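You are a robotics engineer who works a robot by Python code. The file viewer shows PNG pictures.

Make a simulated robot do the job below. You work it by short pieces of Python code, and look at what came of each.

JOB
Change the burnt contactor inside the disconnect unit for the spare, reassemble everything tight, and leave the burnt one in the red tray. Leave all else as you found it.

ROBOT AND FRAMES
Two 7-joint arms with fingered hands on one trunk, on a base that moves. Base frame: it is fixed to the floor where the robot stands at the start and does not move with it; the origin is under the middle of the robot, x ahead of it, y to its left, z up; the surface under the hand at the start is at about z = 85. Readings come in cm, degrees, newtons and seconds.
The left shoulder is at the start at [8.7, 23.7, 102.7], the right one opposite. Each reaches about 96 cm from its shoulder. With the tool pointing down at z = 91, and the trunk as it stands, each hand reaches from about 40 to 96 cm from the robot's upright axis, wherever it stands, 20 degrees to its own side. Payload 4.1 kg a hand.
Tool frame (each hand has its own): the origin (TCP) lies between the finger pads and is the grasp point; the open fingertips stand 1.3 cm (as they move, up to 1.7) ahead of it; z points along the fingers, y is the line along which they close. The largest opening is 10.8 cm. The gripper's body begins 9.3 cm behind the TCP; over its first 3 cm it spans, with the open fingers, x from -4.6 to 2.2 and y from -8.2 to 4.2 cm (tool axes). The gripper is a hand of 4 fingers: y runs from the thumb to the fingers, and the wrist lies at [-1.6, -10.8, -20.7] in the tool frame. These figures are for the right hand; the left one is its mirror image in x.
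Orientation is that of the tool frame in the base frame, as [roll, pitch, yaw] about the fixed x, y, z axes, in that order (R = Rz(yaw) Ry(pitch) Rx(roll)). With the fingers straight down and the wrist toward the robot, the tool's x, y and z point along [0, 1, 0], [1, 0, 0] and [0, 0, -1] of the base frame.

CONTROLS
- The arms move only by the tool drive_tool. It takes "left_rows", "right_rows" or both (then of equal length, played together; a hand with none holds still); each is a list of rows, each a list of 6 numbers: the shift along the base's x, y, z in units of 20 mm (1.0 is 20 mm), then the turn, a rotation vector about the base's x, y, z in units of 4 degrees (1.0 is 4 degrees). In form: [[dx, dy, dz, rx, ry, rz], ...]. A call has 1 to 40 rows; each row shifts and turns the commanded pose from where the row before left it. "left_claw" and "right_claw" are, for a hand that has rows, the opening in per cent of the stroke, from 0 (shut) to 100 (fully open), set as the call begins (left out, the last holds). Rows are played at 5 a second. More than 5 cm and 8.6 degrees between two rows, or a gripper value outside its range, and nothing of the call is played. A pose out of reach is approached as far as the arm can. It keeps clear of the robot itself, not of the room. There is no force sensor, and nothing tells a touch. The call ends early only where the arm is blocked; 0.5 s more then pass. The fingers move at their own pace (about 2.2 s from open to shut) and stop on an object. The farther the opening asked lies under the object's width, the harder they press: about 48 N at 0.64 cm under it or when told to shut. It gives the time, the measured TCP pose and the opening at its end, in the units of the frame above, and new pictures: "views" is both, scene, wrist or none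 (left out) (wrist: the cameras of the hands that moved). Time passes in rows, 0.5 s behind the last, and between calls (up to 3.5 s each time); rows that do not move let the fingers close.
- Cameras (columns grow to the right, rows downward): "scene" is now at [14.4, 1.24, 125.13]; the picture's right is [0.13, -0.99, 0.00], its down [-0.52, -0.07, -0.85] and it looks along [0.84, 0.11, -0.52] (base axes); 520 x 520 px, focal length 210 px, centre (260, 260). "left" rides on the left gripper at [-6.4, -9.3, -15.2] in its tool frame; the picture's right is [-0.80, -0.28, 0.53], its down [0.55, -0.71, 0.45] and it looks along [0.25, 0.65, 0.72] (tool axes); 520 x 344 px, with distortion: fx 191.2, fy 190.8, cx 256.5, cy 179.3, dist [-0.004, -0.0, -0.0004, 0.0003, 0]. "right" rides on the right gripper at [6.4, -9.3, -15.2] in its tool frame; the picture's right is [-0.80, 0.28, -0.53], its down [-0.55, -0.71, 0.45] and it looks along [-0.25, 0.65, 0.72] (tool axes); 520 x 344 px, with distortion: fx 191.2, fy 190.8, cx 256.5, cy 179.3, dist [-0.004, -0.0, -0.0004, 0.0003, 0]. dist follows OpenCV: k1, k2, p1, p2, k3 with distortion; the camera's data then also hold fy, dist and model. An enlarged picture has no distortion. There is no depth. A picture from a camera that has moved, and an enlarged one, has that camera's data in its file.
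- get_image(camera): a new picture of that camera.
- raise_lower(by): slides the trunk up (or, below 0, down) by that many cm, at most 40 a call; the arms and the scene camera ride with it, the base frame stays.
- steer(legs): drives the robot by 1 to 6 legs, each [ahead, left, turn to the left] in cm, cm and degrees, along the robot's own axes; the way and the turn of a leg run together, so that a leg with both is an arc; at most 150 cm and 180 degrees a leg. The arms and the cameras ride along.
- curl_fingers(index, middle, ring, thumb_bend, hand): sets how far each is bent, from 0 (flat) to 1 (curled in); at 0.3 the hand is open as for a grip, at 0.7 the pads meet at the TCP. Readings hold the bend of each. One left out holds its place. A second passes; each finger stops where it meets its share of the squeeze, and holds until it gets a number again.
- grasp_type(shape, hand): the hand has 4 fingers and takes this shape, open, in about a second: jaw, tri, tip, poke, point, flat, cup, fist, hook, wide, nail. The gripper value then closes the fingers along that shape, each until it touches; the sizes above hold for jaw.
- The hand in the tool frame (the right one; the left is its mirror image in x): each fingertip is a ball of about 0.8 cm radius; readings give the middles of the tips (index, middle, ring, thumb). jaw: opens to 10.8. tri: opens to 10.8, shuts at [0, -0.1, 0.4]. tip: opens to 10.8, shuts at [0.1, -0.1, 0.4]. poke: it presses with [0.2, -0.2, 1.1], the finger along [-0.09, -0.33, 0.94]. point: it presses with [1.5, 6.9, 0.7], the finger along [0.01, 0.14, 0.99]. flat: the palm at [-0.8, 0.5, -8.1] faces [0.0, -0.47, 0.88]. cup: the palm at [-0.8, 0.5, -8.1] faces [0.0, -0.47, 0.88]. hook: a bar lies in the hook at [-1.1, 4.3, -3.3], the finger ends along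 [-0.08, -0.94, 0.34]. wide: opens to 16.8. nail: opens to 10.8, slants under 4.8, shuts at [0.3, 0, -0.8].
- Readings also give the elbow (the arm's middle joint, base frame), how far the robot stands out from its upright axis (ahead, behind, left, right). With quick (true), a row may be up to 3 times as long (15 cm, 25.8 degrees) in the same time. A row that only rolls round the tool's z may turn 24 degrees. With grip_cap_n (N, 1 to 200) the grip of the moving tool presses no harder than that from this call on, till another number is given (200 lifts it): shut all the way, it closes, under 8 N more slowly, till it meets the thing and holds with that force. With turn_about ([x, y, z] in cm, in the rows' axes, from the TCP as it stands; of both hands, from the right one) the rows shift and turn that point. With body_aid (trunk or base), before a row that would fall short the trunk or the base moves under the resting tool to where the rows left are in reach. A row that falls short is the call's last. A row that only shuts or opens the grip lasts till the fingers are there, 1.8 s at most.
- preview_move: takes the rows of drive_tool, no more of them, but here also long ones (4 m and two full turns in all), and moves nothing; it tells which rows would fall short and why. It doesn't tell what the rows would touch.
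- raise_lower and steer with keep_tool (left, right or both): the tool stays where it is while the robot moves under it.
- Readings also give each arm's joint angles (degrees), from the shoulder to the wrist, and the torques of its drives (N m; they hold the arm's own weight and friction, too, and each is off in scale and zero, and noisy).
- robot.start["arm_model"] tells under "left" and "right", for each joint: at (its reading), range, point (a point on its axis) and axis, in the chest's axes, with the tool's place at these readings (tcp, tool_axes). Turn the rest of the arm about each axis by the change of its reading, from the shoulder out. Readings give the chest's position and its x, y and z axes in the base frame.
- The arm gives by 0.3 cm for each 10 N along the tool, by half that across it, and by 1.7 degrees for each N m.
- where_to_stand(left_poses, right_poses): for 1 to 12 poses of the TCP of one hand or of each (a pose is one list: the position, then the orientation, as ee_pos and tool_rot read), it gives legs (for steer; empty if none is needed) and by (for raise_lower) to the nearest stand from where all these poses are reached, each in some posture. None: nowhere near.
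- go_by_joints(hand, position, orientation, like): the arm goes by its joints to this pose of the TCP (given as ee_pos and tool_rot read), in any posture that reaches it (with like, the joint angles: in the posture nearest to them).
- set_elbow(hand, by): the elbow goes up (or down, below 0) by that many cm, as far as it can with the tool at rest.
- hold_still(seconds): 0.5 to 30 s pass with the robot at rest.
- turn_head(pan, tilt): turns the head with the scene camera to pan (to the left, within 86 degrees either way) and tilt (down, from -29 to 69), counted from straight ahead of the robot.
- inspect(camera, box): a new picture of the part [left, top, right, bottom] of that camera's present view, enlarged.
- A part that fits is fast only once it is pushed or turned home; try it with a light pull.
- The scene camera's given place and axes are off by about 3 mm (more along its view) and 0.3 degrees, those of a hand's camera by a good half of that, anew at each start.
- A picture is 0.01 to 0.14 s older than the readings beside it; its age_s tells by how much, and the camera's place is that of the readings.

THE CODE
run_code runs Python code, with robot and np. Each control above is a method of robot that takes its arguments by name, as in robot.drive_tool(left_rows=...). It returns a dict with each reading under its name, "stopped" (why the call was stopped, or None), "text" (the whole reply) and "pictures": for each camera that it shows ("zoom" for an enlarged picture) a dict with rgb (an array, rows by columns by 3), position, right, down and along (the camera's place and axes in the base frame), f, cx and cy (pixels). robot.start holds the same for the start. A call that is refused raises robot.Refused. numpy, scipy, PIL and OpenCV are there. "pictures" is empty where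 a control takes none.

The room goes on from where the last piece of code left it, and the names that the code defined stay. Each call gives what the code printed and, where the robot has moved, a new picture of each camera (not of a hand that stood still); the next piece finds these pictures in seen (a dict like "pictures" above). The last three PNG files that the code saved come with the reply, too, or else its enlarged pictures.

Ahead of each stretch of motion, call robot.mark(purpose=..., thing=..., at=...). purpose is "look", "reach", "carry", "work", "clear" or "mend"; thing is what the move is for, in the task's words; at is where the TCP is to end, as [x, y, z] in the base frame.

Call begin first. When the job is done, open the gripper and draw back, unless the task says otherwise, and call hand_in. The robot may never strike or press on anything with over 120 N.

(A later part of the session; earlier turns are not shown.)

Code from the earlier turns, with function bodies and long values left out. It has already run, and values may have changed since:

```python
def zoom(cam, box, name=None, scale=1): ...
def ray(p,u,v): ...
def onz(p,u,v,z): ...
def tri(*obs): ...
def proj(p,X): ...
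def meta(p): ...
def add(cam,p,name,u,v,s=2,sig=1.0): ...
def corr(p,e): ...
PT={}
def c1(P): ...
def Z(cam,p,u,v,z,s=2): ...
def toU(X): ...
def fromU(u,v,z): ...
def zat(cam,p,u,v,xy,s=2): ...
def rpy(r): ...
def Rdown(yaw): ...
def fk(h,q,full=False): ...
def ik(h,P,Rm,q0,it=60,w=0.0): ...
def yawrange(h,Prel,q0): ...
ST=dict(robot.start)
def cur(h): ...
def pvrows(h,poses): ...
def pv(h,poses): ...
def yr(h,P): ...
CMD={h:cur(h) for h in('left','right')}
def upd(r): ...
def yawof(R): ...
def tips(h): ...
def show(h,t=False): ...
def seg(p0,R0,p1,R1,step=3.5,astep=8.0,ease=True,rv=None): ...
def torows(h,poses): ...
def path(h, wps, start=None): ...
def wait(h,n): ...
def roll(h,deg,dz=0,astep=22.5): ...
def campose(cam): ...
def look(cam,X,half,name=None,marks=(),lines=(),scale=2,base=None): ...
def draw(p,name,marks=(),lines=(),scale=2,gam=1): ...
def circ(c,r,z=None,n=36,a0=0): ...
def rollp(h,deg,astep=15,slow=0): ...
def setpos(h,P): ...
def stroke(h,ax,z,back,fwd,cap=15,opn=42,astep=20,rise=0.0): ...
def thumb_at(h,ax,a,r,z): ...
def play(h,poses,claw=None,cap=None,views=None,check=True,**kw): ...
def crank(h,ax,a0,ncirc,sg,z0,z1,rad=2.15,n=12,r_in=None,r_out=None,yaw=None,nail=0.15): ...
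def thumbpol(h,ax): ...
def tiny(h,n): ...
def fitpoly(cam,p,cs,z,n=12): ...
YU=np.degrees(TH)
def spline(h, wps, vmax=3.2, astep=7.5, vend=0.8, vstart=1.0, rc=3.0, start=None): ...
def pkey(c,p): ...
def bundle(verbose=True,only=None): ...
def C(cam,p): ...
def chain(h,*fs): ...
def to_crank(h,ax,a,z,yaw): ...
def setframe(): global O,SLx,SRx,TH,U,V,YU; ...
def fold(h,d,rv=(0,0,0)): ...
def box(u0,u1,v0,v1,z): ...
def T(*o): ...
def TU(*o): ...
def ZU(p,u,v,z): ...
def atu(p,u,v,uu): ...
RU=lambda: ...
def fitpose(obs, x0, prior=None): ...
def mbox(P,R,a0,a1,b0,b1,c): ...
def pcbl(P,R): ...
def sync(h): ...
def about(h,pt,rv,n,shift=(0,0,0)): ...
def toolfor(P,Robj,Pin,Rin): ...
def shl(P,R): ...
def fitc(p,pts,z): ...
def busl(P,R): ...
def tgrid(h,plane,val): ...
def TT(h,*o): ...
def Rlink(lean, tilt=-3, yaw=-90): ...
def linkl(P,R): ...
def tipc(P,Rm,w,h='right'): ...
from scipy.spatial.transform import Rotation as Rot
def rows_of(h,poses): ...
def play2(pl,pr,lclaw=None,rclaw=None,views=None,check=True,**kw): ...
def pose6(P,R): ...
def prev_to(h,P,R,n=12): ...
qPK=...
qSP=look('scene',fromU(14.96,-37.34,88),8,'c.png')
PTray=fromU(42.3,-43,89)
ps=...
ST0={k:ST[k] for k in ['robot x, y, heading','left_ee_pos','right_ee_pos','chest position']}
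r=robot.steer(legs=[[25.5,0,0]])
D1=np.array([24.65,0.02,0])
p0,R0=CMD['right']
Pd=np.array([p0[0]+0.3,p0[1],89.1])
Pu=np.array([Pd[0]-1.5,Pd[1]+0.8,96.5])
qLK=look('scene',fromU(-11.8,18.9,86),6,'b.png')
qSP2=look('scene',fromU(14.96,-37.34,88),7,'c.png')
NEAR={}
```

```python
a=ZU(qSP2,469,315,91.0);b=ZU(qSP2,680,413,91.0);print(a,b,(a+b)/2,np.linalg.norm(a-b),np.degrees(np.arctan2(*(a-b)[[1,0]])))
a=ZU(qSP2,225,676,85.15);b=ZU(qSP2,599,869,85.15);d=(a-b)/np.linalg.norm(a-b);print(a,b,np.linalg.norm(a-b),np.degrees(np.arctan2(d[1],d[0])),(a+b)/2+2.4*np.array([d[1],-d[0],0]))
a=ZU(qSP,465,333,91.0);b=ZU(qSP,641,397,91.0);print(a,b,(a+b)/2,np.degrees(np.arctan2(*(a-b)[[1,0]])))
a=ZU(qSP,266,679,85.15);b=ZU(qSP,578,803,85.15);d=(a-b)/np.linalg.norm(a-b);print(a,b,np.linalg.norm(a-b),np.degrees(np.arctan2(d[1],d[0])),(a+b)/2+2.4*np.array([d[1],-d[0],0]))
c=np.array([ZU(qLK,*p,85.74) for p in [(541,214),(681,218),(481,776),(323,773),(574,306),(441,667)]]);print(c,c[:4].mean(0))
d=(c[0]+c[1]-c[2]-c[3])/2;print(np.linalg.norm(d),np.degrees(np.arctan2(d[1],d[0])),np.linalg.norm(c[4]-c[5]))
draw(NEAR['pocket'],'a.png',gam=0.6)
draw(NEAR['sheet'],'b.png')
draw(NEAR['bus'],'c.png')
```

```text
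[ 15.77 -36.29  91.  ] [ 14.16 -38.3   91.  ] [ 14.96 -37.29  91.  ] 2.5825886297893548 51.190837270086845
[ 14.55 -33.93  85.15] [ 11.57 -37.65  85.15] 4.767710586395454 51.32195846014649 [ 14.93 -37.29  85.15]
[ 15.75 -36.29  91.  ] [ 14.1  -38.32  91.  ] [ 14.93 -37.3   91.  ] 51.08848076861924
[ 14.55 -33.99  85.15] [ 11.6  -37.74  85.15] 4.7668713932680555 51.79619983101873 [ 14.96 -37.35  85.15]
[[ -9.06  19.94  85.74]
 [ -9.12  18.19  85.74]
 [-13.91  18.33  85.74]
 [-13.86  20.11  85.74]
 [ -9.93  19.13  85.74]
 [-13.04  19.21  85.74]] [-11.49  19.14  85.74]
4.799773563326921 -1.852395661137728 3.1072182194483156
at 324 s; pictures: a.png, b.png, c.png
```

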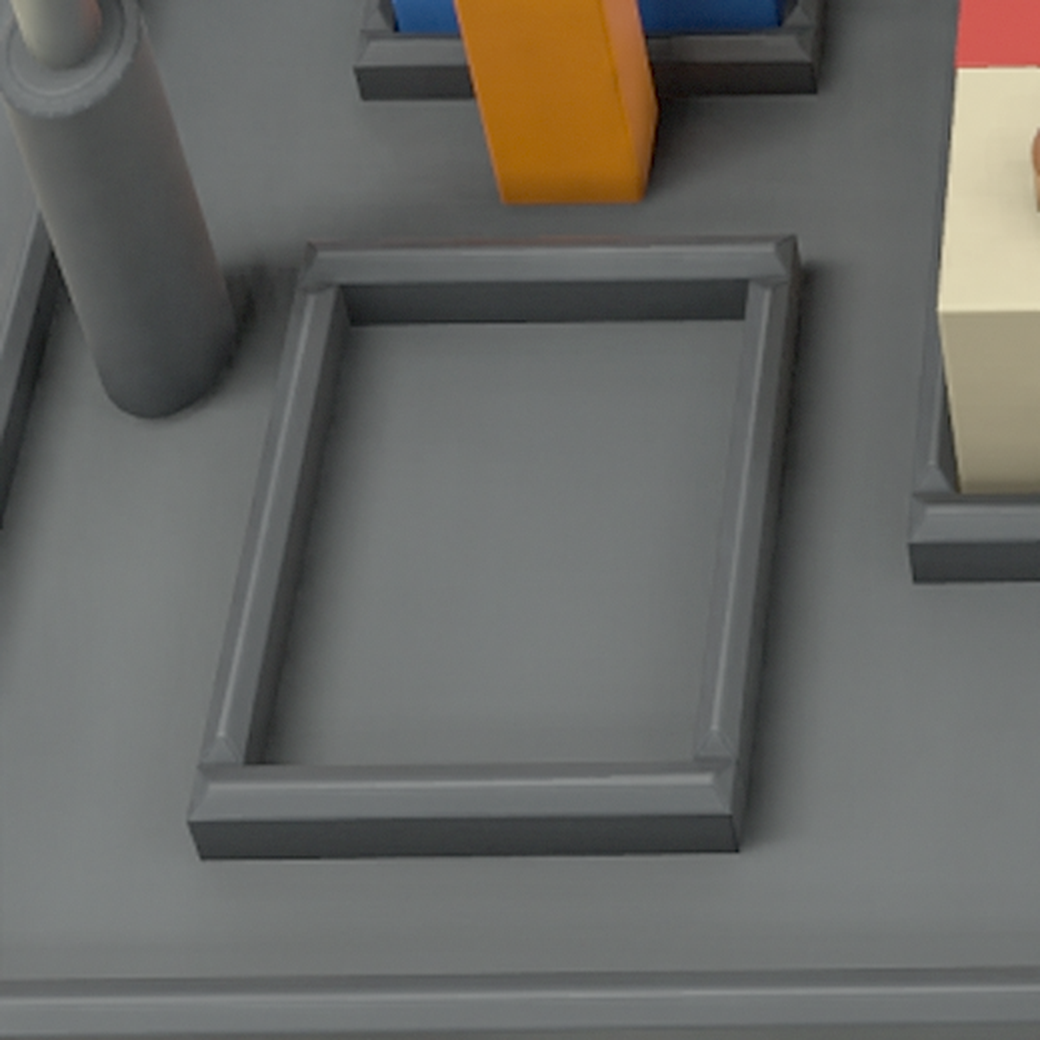

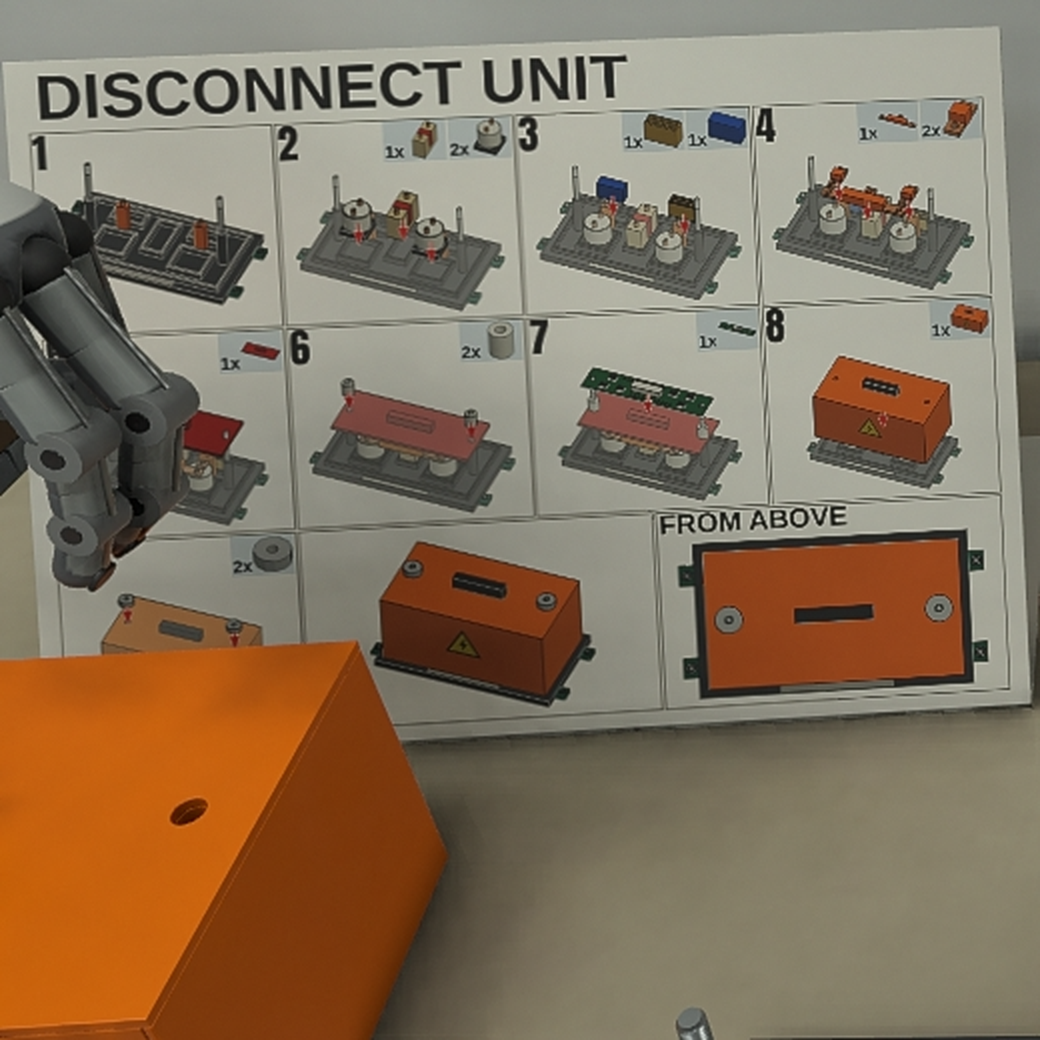

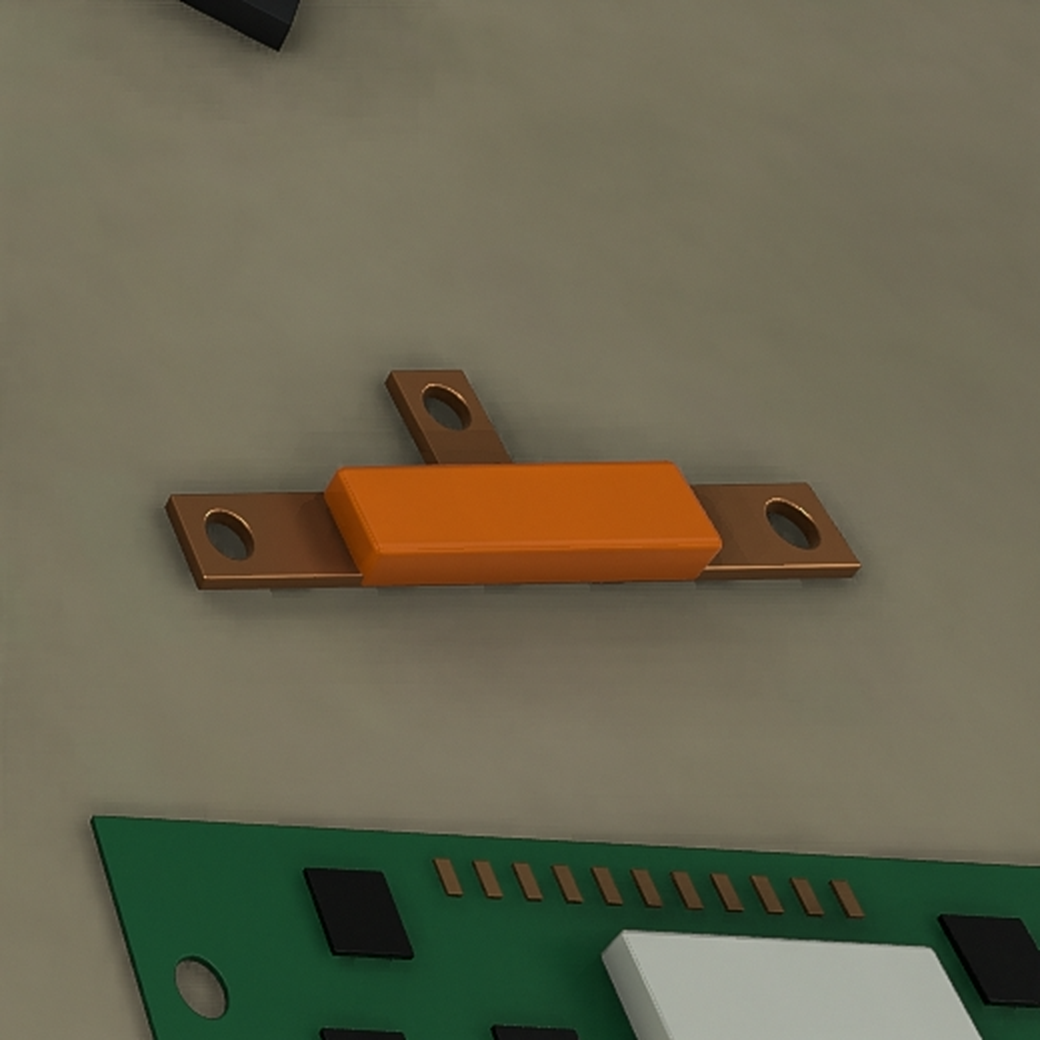

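```python
q=NEAR['pocket']
for p in [(352,326),(745,319),(202,859),(739,852)]: print(ZU(q,*p,86.38))
q=NEAR['bus']
c=np.array([ZU(q,*p,85.74) for p in [(229,534),(793,523),(446,407),(171,495),(808,483),(859,565),(203,577)]]);print(c);print((c[0]+c[1])/2,np.linalg.norm(c[0]-c[1]),np.degrees(np.arctan2(-(c[0]-c[1])[0],(c[0]-c[1])[1])))
draw(NEAR['pcb'],'a.png');draw(NEAR['shield'],'b.png');draw(NEAR['cover'],'c.png')
```

```text
[ 0.26  9.05 86.38]
[ 0.28  4.31 86.38]
[-5.14  9.56 86.38]
[-5.14  3.67 86.38]
[[ -1.04 -30.16  85.74]
 [ -0.96 -43.34  85.74]
 [  1.68 -36.72  85.74]
 [ -0.2  -29.19  85.74]
 [ -0.11 -44.29  85.74]
 [ -1.85 -44.24  85.74]
 [ -1.92 -29.15  85.74]]
[ -1.   -36.75  85.74] 13.183498281309966 0.3478395731499875
at 324 s; pictures: a.png, b.png, c.png
```

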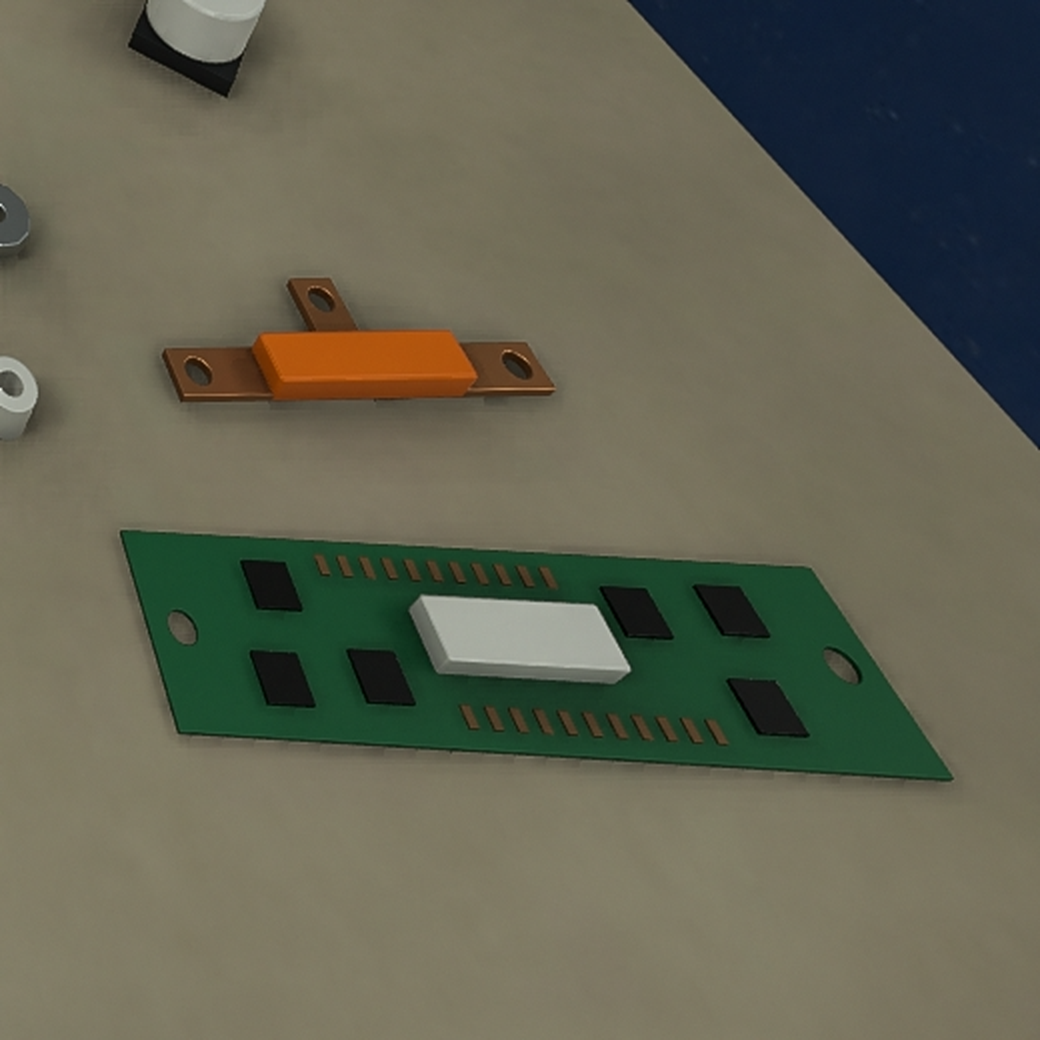

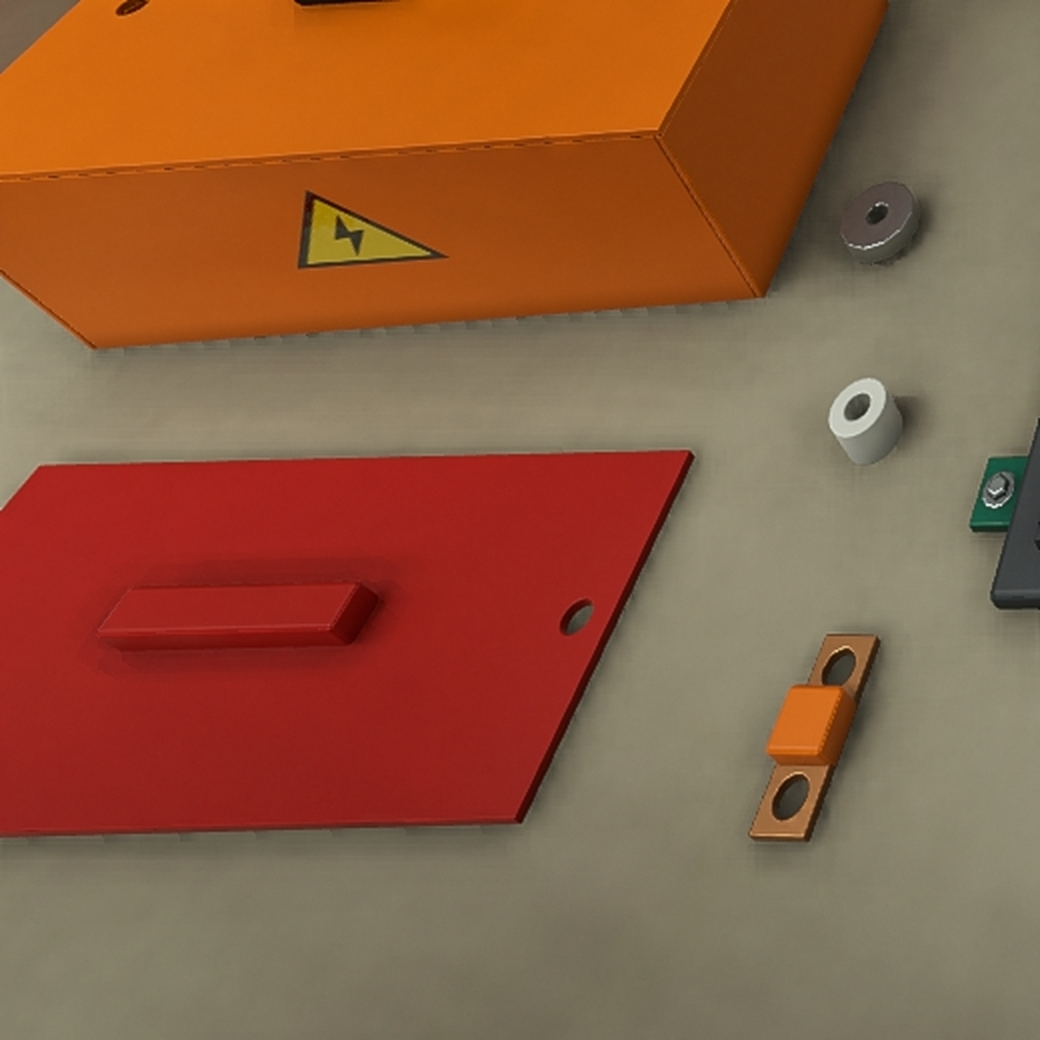

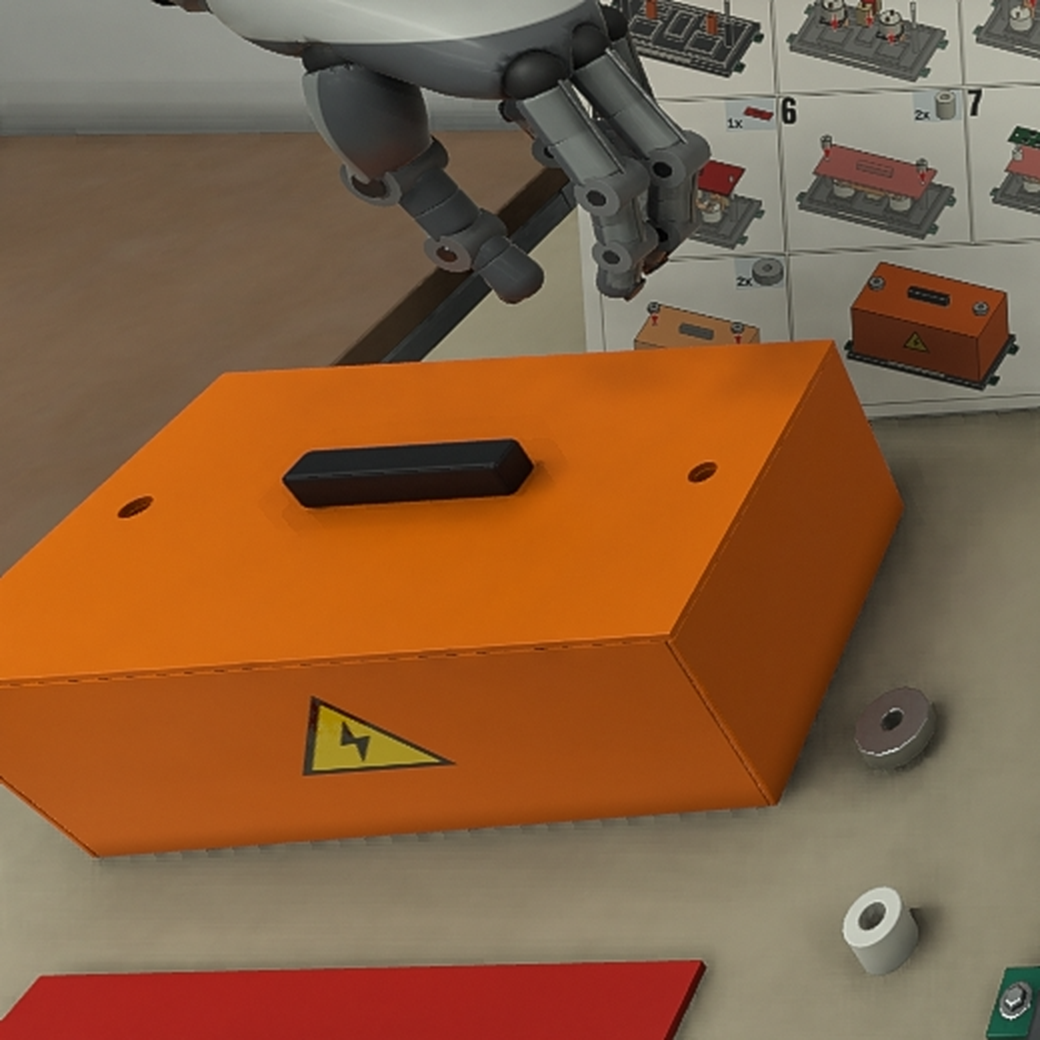

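```python
def yawv(a,b): d=a-b; return np.degrees(np.arctan2(-d[0],d[1]))
q=NEAR['pcb']; c=np.array([ZU(q,*p,85.4) for p in [(183,627),(842,665),(122,531),(810,568),(953,778),(178,732)]]);print(c,(c[0]+c[1])/2,c[2:].mean(0),np.linalg.norm(c[0]-c[1]),yawv(c[0],c[1]),yawv(c[2],c[3]),yawv(c[5],c[4]))
q=NEAR['shield']; c=np.array([ZU(q,*p,85.6) for p in [(41,466),(690,451),(518,821),(577,617)]]);print(c,(c[0]+c[2])/2,np.linalg.norm(c[0]-c[1]),yawv(c[0],c[1]))
print('rib',[ZU(q,*p,87.1) for p in [(133,586),(360,582),(333,628),(99,632)]])
q=NEAR['cover']; c=np.array([ZU(q,*p,97.25) for p in [(135,507),(703,472),(670,638),(834,341),(221,375)]]);print(c,(c[0]+c[1])/2,np.linalg.norm(c[0]-c[1]),yawv(c[0],c[1]),yawv(c[4],c[3]))
c=np.array([ZU(q,*p,85.15) for p in [(97,856),(775,804)]]);print(c,yawv(c[0],c[1]),np.linalg.norm(c[0]-c[1]))
from PIL import Image
ims=[]
for k in ['SPR','SPL','NR','NL']:
    z=87.45 if k[0]=='S' else 86.75
    X=np.array([*PT[k][:2],z])
    draw(NEAR[k],'t.png',marks=[X],lines=[circ(X,1.0 if k[0]=='S' else 1.5,z)],scale=1); ims.append(np.array(Image.open('t.png'))[:,:,:3])
Image.fromarray(np.vstack([np.hstack(ims[:2]),np.hstack(ims[2:])])).save('a.png')
import os; os.remove('t.png')
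```

```text
[[ -9.06 -25.96  85.4 ]
 [-10.32 -48.23  85.4 ]
 [ -6.26 -24.96  85.4 ]
 [ -7.63 -49.55  85.4 ]
 [-13.13 -49.25  85.4 ]
 [-11.78 -24.55  85.4 ]] [ -9.69 -37.1   85.4 ] [ -9.7  -37.08  85.4 ] 22.307123408107852 -3.227535669497202 -3.2013713626976097 -3.135023481012367
[[ -3.71  52.48  85.6 ]
 [ -3.5   27.84  85.6 ]
 [-13.47  27.61  85.6 ]
 [ -8.46  28.99  85.6 ]] [-8.59 40.05 85.6 ] 24.641068191096384 0.5049478622051501
rib [array([-7.91, 44.09, 87.1 ]), array([-7.89, 36.26, 87.1 ]), array([-9.12, 36.19, 87.1 ]), array([-9.15, 44.06, 87.1 ])]
[[ 8.09 53.3  97.25]
 [ 9.5  30.97 97.25]
 [ 2.12 28.01 97.25]
 [16.87 28.99 97.25]
 [15.18 56.14 97.25]] [ 8.8  42.13 97.25] 22.377692102804335 3.61347559879709 3.5635632279726757
[[ 0.65 54.95 85.15]
 [ 2.33 28.23 85.15]] 3.6093841595125915 26.78058383329366
at 324 s; pictures: a.png
```

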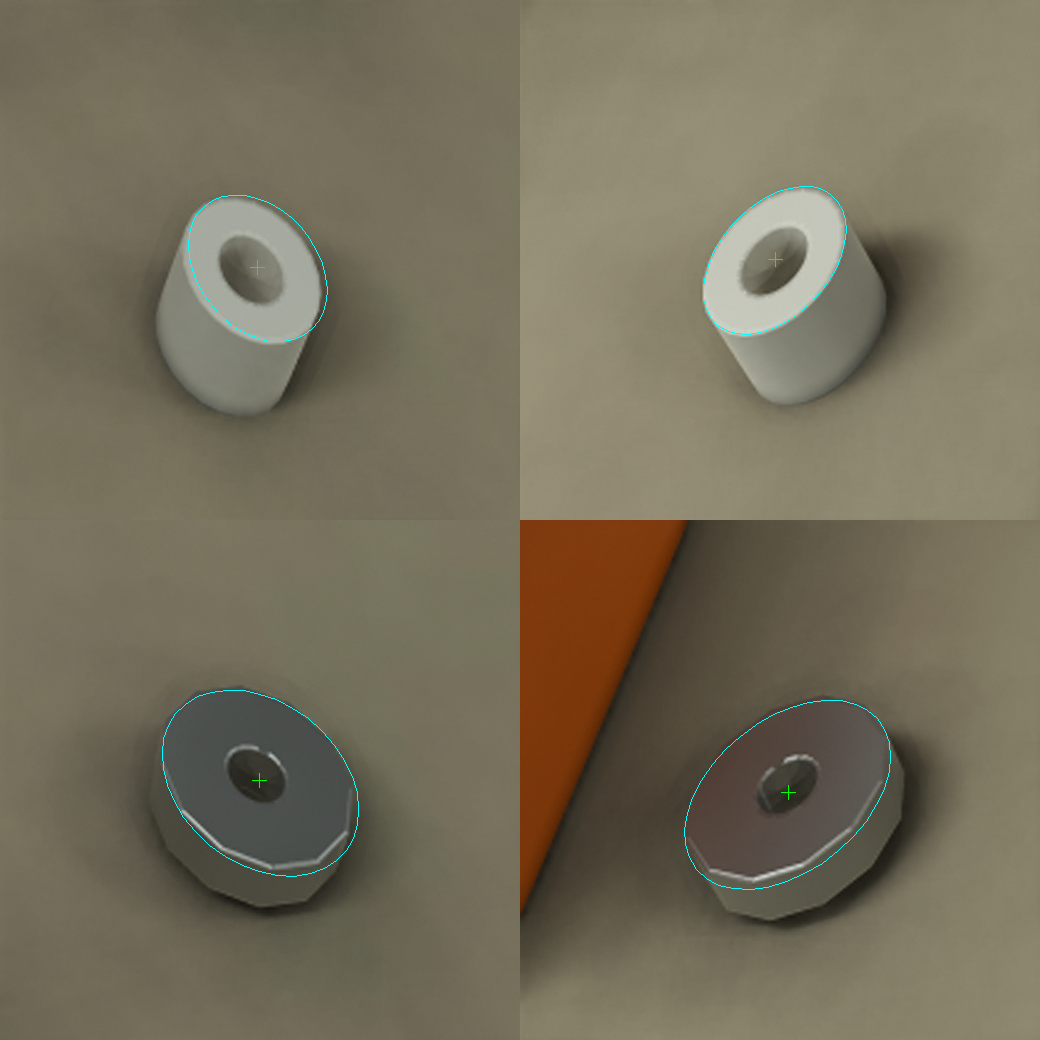

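```python
BEN=dict(spare=(fromU(14.95,-37.31,85.15),51.3),link=(fromU(-11.49,19.15,85.74),-1.8),bus=(fromU(-1.0,-36.77,85.74),0.35),pcb=(fromU(-9.7,-37.1,85.4),-3.2),shield=(fromU(-8.58,40.1,85.6),0.5),cover=(fromU(8.8,42.13,97.25),3.6))
robot.mark(purpose='reach',thing='spare contactor',at=[float(x) for x in fromU(14.95,-37.31,88.7)])
ST1={k:ST[k] for k in ST0}
r=robot.steer(legs=[[-24.8,0,0]]); upd(r)
print(r['stopped']);print(ST1); print({k:ST[k] for k in ST0})
show('right',1);show('left')
qU=look('scene',fromU(-1,0,90),17,'b.png',marks=[PT[k] for k in ['SL','SR','pLP','pFB','pFF','pRF']])
print(qU['position'])
```

```text
None
{'robot x, y, heading': [24.57, -0.22, 0.2], 'left_ee_pos': [70.87, 44.82, 106.19], 'right_ee_pos': [109.63, -26.7, 96.5], 'chest position': [25.17, 0.14, 116.8]}
{'robot x, y, heading': [0.35, -0.02, -0.3], 'left_ee_pos': [47.32, 44.64, 105.93], 'right_ee_pos': [85.46, -27.24, 96.15], 'chest position': [1.2, 0.28, 116.79]}
right t 326.1 pos [ 85.46 -27.24  96.15] U [ 16.61 -38.7   96.15] yaw -12.8 err [-23.99  -0.14  -0.35] [-0.18 -0.37 -0.8 ] w 5.64
  tips [[0.95, 3.59, 0.37], [-0.84, 3.6, 0.43], [-2.77, -0.66, -6.02], [-0.27, -3.63, 0.34]] q [91.1, 48.0, -96.1, 51.4, -94.0, 49.6, -138.1] tq [26.87, 8.02, 8.88, -2.55, 0.64, -0.4, -0.24]
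left t 326.1 pos [ 47.32  44.64 105.93] U [-11.17  37.78 105.93] yaw -76.1 err [-23.79  -0.12  -0.07] [-0.02  0.31 -0.03] w 3.2
[ 15.25   1.27 140.07]
at 326 s; pictures: scene, right, left, b.png
```

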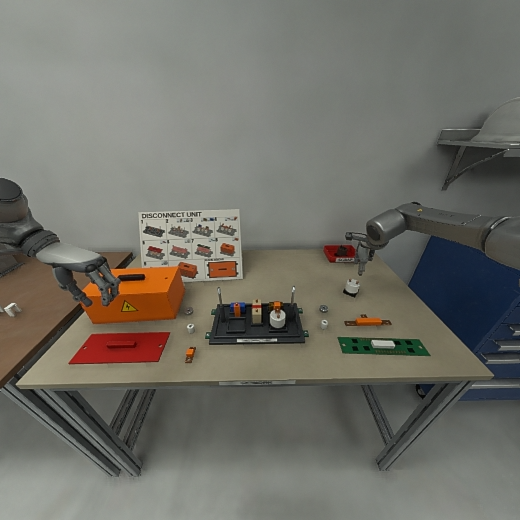

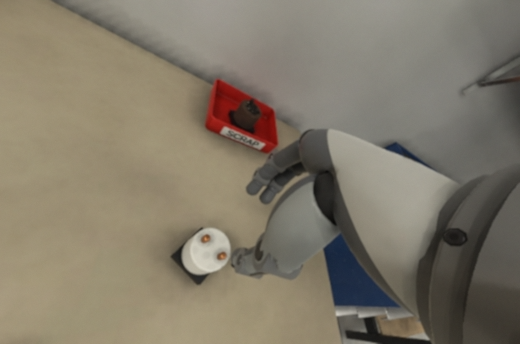

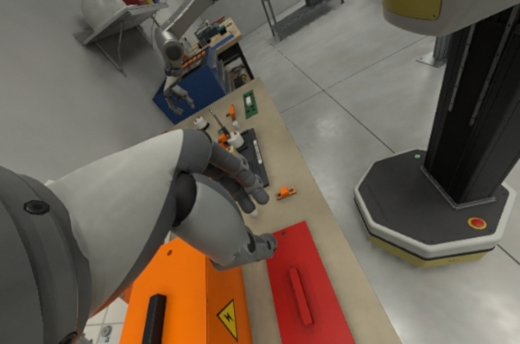

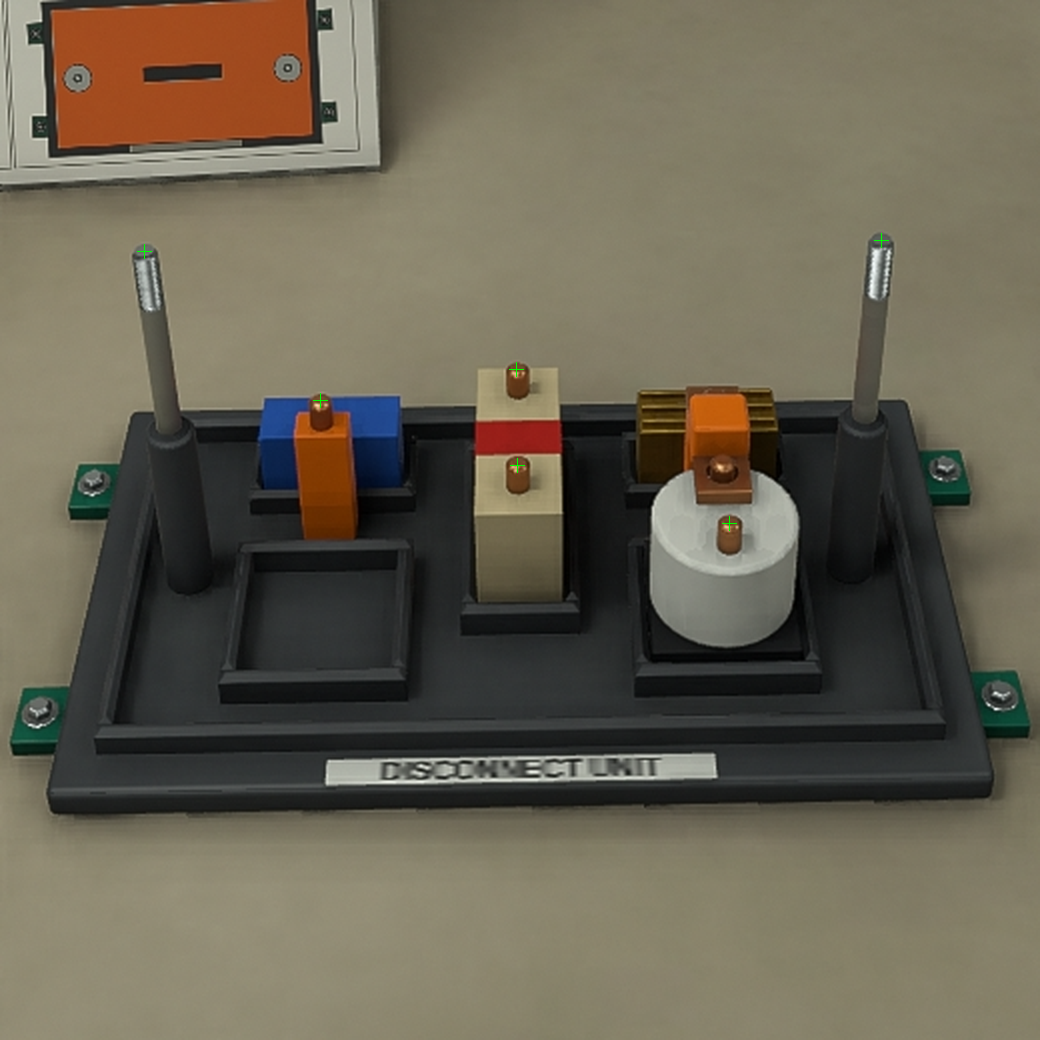

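```python
def camR(q): return np.array([q['right'],q['down'],q['along']]).T
for nm,q in [('old',qPK),('near',qLK),('now',qU)]:
    print(nm,np.round(q['position'],3),np.round(np.degrees((Rot.from_matrix(camR(q)@camR(qPK).T)).as_rotvec()),3))
dR=Rot.from_matrix(camR(qU)@camR(qPK).T); yw=np.degrees(dR.as_rotvec())[2]
Rz=Rot.from_euler('z',yw,degrees=True)
c0=np.array(qPK['position']);c1=np.array(qU['position'])
for h in ['left','right']:
    p=CMD[h][0]-D1
    pn=Rz.apply(p-c0)+c1; pn[2]=p[2]
    print(h,pn,ST[h+'_ee_pos'])
    CMD[h]=(pn,Rz*CMD[h][1])
show('left');show('right')
```

```text
old [ 14.44   1.54 140.21] [-0.  0. -0.]
near [ 39.17   1.3  140.11] [0.11 0.01 0.09]
now [ 15.25   1.27 140.07] [ 0.1   0.14 -0.27]
left [ 47.48  44.32 106.  ] [47.32, 44.64, 105.93]
right [ 85.47 -27.73  96.5 ] [85.46, -27.24, 96.15]
left t 326.1 pos [ 47.32  44.64 105.93] U [-11.17  37.78 105.93] yaw -76.1 err [-0.16  0.32 -0.07] [-0.02  0.31  0.25] w 3.2
right t 326.1 pos [ 85.46 -27.24  96.15] U [ 16.61 -38.7   96.15] yaw -12.8 err [-0.01  0.49 -0.35] [-0.18 -0.37 -0.53] w 5.64
at 326 s; pictures: none, as the robot has not moved
```

```python
CMD['left']=(CMD['left'][0]+np.array([-0.1,0.33,0]),CMD['left'][1])
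CMD['right']=(CMD['right'][0]+np.array([0,0.4,-0.03]),CMD['right'][1])
RS=Rdown(YU+1.3)
PS=fromU(15.03,-37.31,88.67)
ps=spline('right',[(PS+np.array([0,0,3.6]),RS)],vmax=1.6,astep=6,vstart=0.8,vend=0.6)
play('right',ps)
show('right',1)
Pa=CMD['right'][0]
look('scene',fromU(14.96,-37.34,90),9,'a.png',lines=tipc(Pa,RS,5.64)+[circ(fromU(14.95,-37.31,89.95),2.25,89.95)])
qh=look('right',fromU(14.96,-37.34,89.9),50,'b.png',lines=[circ(fromU(14.95,-37.31,89.95),2.25,89.95)],marks=[fromU(15.77,-36.29,91),fromU(14.15,-38.31,91)])
```

```text
right t 327.8 pos [ 83.29 -26.01  92.15] U [ 14.63 -37.18  92.15] yaw 8.9 err [-0.41  0.07 -0.12] [ 0.18 -0.48 -0.39] w 5.64
  tips [[0.95, 3.59, 0.37], [-0.84, 3.6, 0.43], [-2.77, -0.66, -6.02], [-0.27, -3.63, 0.34]] q [82.6, 51.2, -88.9, 54.9, -85.4, 41.0, -166.1] tq [25.91, 8.21, 10.33, -0.95, 0.93, -0.87, -0.24]
at 328 s; pictures: scene, right, a.png, b.png
```

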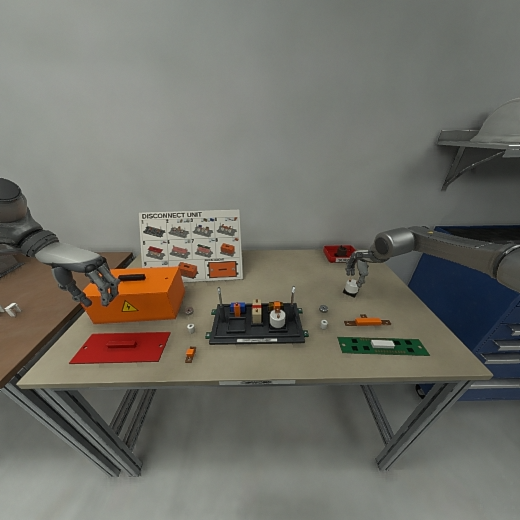

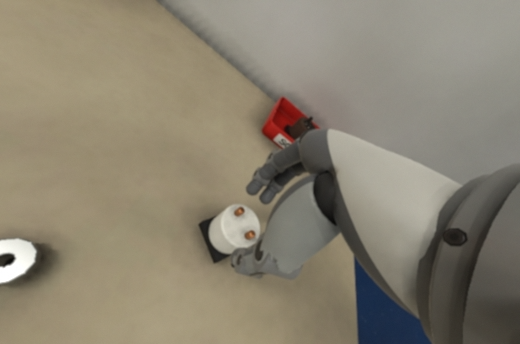

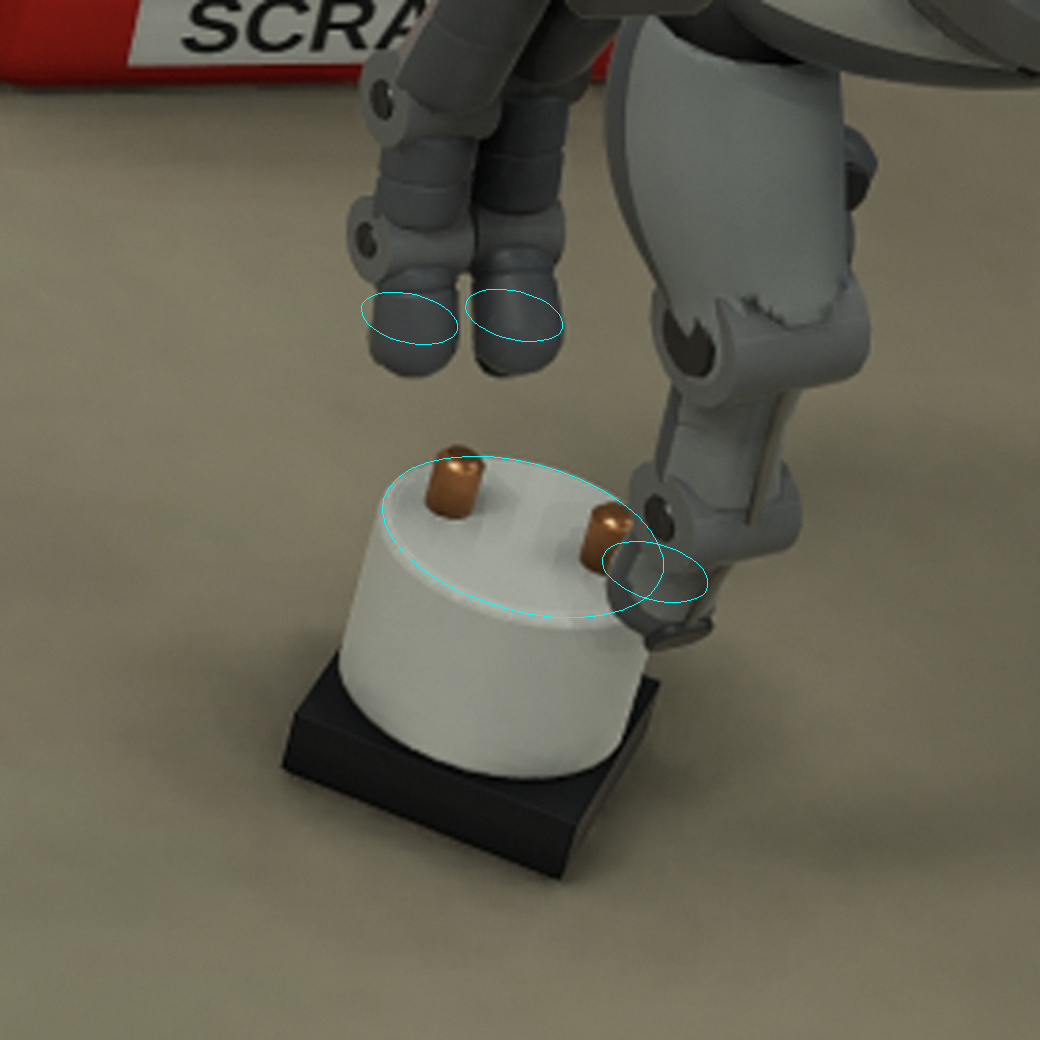

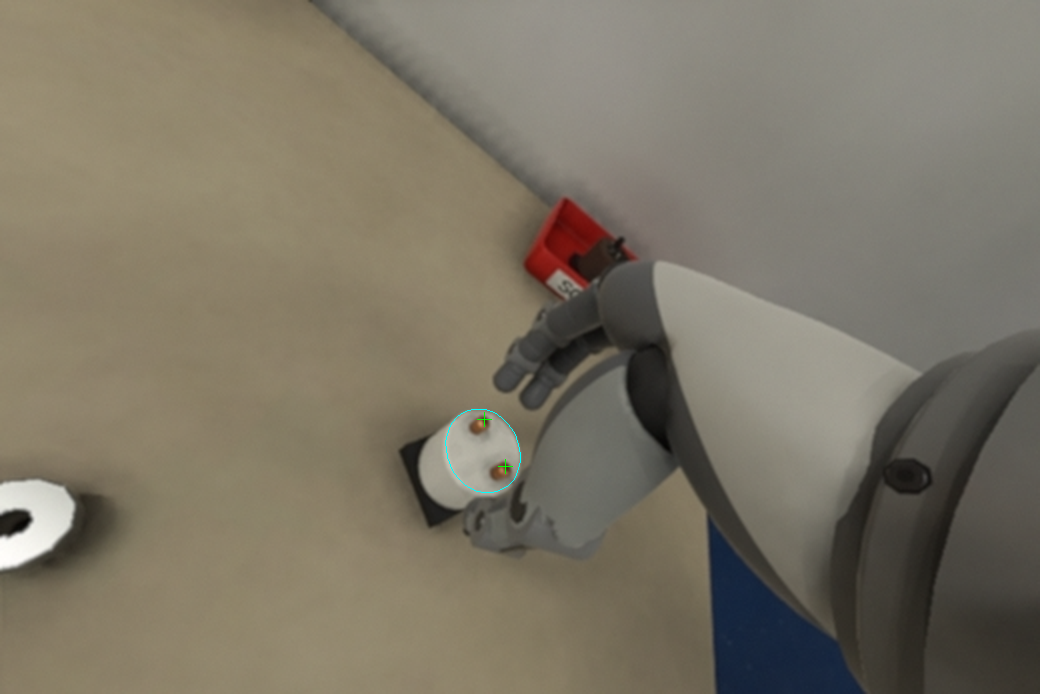

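```python
p,R=cur('right')[:2] if isinstance(cur('right'),tuple) else (None,None)
print('cam in tool',R.inv().apply(np.array(qh['position'])-p))
CMD['right']=(CMD['right'][0]+np.array([-0.2,0.0,-0.08]),Rot.from_euler('z',-0.3,degrees=True)*CMD['right'][1])
play('right',path('right',[(PS,RS,1.2)]))
show('right',1)
play('right',wait('right',6),claw=0,cap=20)
show('right',1)
look('scene',fromU(14.96,-37.34,88),9,'a.png',marks=[fromU(15.77,-36.29,91),fromU(14.15,-38.31,91)])
```

```text
cam in tool [  6.38  -9.16 -15.08]
right t 328.9 pos [ 83.66 -26.15  88.58] U [ 14.98 -37.37  88.58] yaw 8.8 err [-0.04 -0.07 -0.09] [ 0.28 -0.46 -0.49] w 5.64
  tips [[0.95, 3.59, 0.37], [-0.84, 3.6, 0.43], [-2.77, -0.66, -6.02], [-0.27, -3.63, 0.34]] q [79.7, 49.2, -88.8, 52.5, -85.7, 38.4, -167.0] tq [25.21, 7.44, 10.18, -0.87, 0.97, -0.69, -0.21]
right t 331.4 pos [ 83.48 -26.13  88.7 ] U [ 14.8  -37.33  88.7 ] yaw 8.8 err [-0.22 -0.05  0.03] [ 0.29 -0.56 -0.49] w 3.76
  tips [[1.0, 2.5, 0.47], [-0.98, 2.62, 0.42], [-2.79, -0.47, -7.09], [-0.18, -2.85, 0.35]] q [79.7, 49.2, -88.9, 52.7, -85.9, 38.3, -166.8] tq [25.69, 7.83, 9.95, -0.69, 1.0, -0.87, -0.27]
at 331 s; pictures: scene, right, a.png
```

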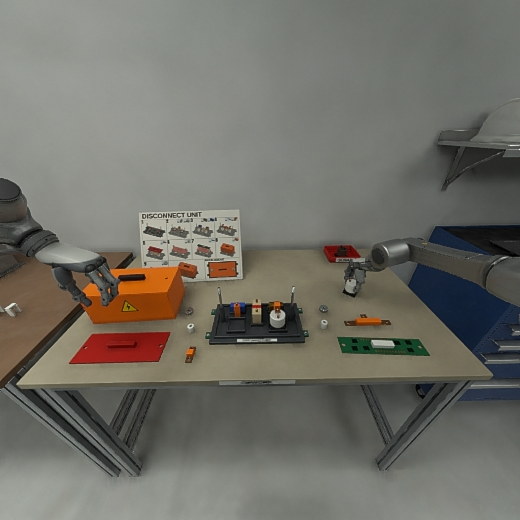

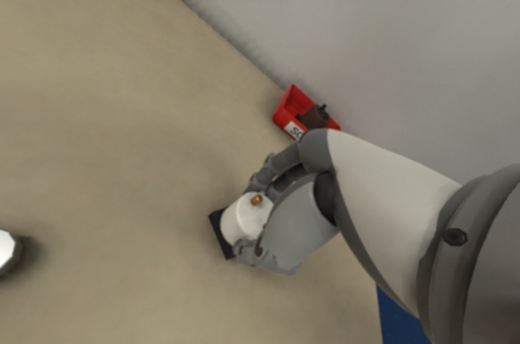

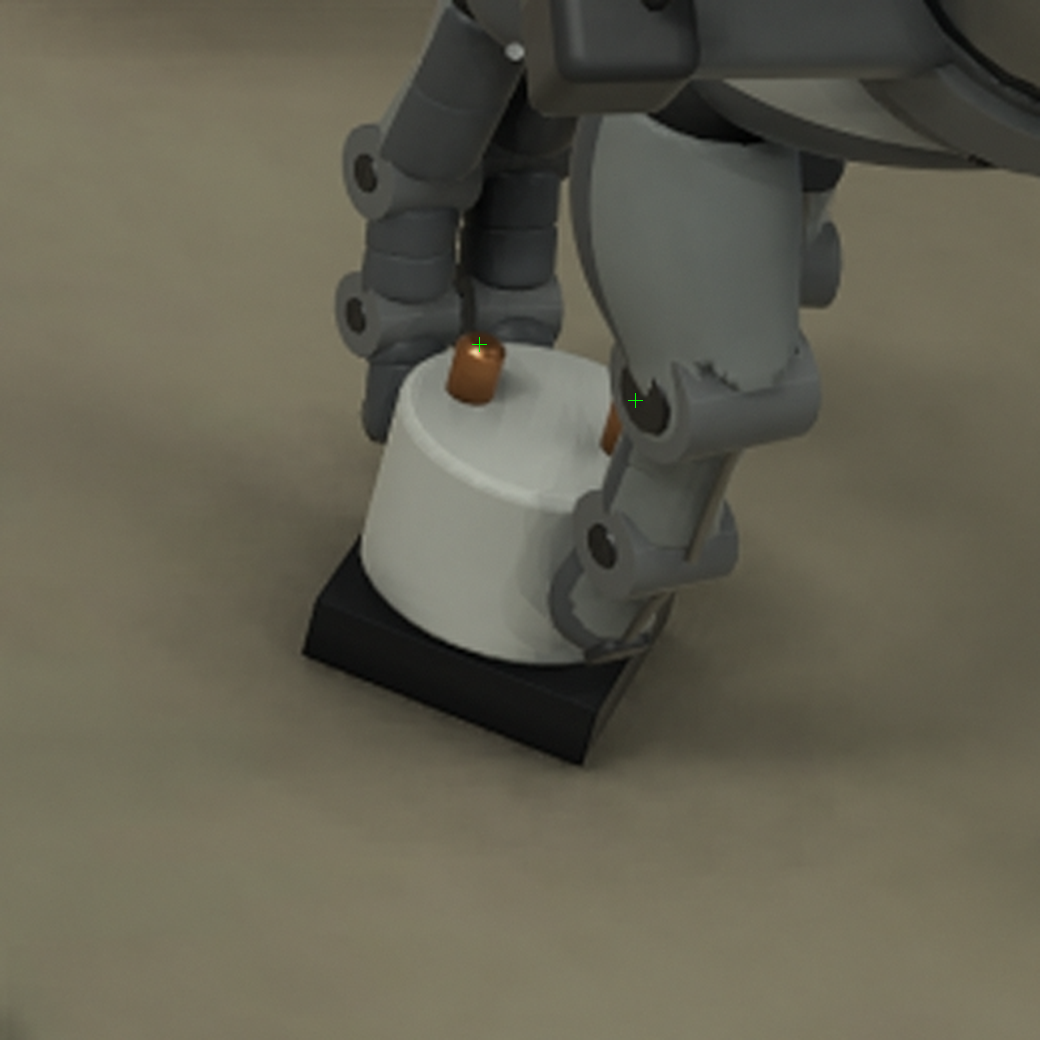

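```python
CAL={'left':[],'right':[]}
def sample(h):
    q=robot.get_image(camera=h)['pictures'][h]
    Rc_=Rot.from_matrix(camR(q)); pc=np.array(q['position'])
    p=np.array(ST[h+'_ee_pos']);R=Rot.from_euler('xyz',ST[h+'_tool_rot'],degrees=True)
    CAL[h].append((R.inv().apply(pc-p),R.inv()*Rc_))
    off=np.mean([c[0] for c in CAL[h]],0); Ro=Rot.concatenate([c[1] for c in CAL[h]]).mean()
    Rt=Rc_*Ro.inv(); pt=pc-Rt.apply(off)
    print(h,'n',len(CAL[h]),'this',np.round(CAL[h][-1][0],2),'mean',np.round(off,2),'| true-CMD',np.round(pt-CMD[h][0],2),np.round(np.degrees((Rt*CMD[h][1].inv()).as_rotvec()),2))
    return pt,Rt,q
sample('right');sample('left')
PP=fromU(-2.18,6.61,89.9); RP=Rdown(YU-50)
robot.mark(purpose='carry',thing='spare contactor',at=list(map(float,PP)))
ps=spline('right',[(PS+np.array([0,0,6.0]),RS),(fromU(6.5,-18,105),YU-20),(fromU(0.5,-2,106),YU-42),(fromU(-2.2,6.6,101),YU-50),(PP+np.array([0,0,1.9]),YU-50)],vmax=3.5,vstart=0.6,vend=0.6,rc=4)
print(len(ps))
for q,Q in ps: print(np.round(toU(q),1),end=' ')
print(robot.preview_move(right_rows=rows_of('right',ps))['text'])
```

```text
right n 1 this [  6.56  -9.24 -15.1 ] mean [  6.56  -9.24 -15.1 ] | true-CMD [-0.22 -0.05  0.03] [ 0.29 -0.56 -0.49]
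left n 1 this [ -6.32  -9.17 -15.17] mean [ -6.32  -9.17 -15.17] | true-CMD [-0.34 -0.05  0.15] [0.03 0.12 0.35]
24
[ 15.  -37.3  89.3] [ 15.  -37.3  90.4] [ 15.  -37.3  92.2] [ 14.8 -36.7  94.2] [ 13.9 -34.8  96. ] [ 12.6 -31.9  97.6] [ 11.4 -29.   99.1] [ 10.1 -26.2 100.6] [  8.8 -23.3 102.2] [  7.6 -20.4 103.7] [  6.3 -17.4 104.7] [  5.1 -14.3 105.2] [  3.9 -11.  105.4] [  2.7  -7.8 105.6] [  1.4  -4.5 105.8] [  0.3  -1.4 105.3] [ -0.6   1.6 103.9] [ -1.5   4.4 102.2] [-2.   6.1 99.9] [-2.2  6.6 97.4] [-2.2  6.6 95.1] [-2.2  6.6 93.5] [-2.2  6.6 92.4] [-2.2  6.6 91.8] every row is in reach
right fingertips at the last pose, as now bent (base frame): [[63.1, 14.1, 91.4], [61.7, 12.6, 91.4], [58.3, 13.4, 98.8], [58.2, 16.8, 91.4]]
at 331 s; pictures: scene
```

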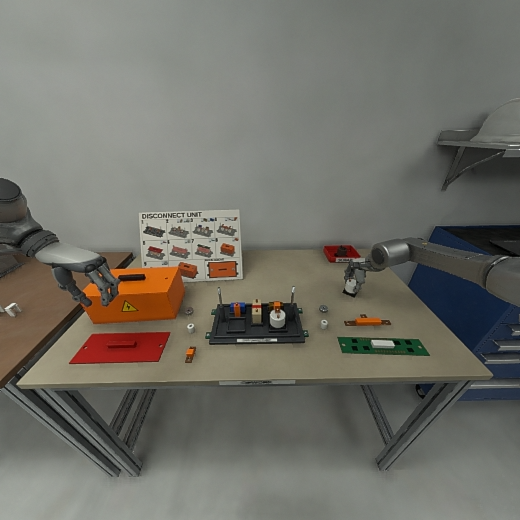

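```python
play('right',ps)
show('right',1)
pt,Rt,qh=sample('right')
def footl(C,yaw=0):
    Rr=Rot.from_euler('z',YU+yaw,degrees=True)
    return [np.array([C+Rr.apply([a,b,z]) for a,b in [(-2.39,-2.39),(-2.39,2.39),(2.39,2.39),(2.39,-2.39),(-2.39,-2.39)]]) for z in (0,1.2)]
CF=fromU(-2.18,6.61,86.38+1.9)
q1=look('scene',fromU(-2.18,6.61,89.3),7,'a.png',lines=footl(CF),marks=[fromU(-3.47,6.61,92.23+1.9),fromU(-0.89,6.61,92.23+1.9)])
q2=look('right',fromU(-2.18,6.61,89.3),14,'b.png',lines=footl(CF),marks=[fromU(-3.47,6.61,92.23+1.9),fromU(-0.89,6.61,92.23+1.9)])
```

```text
right t 336.7 pos [60.38 15.09 91.63] U [-2.34  6.7  91.63] yaw -41.9 err [-0.17  0.07 -0.17] [-0.55 -0.31  0.11] w 3.7
  tips [[0.91, 2.6, 0.44], [-0.91, 2.56, 0.4], [-2.79, -0.47, -7.09], [-0.18, -2.85, 0.35]] q [108.2, 3.6, -100.1, 62.9, -96.5, 87.6, -58.2] tq [22.98, 10.29, 8.65, -1.7, 0.03, 0.72, -0.23]
right n 2 this [  6.38  -9.13 -15.1 ] mean [  6.47  -9.18 -15.1 ] | true-CMD [-0.2  -0.04 -0.17] [-0.58 -0.31  0.08]
at 337 s; pictures: scene, right, a.png, b.png
```

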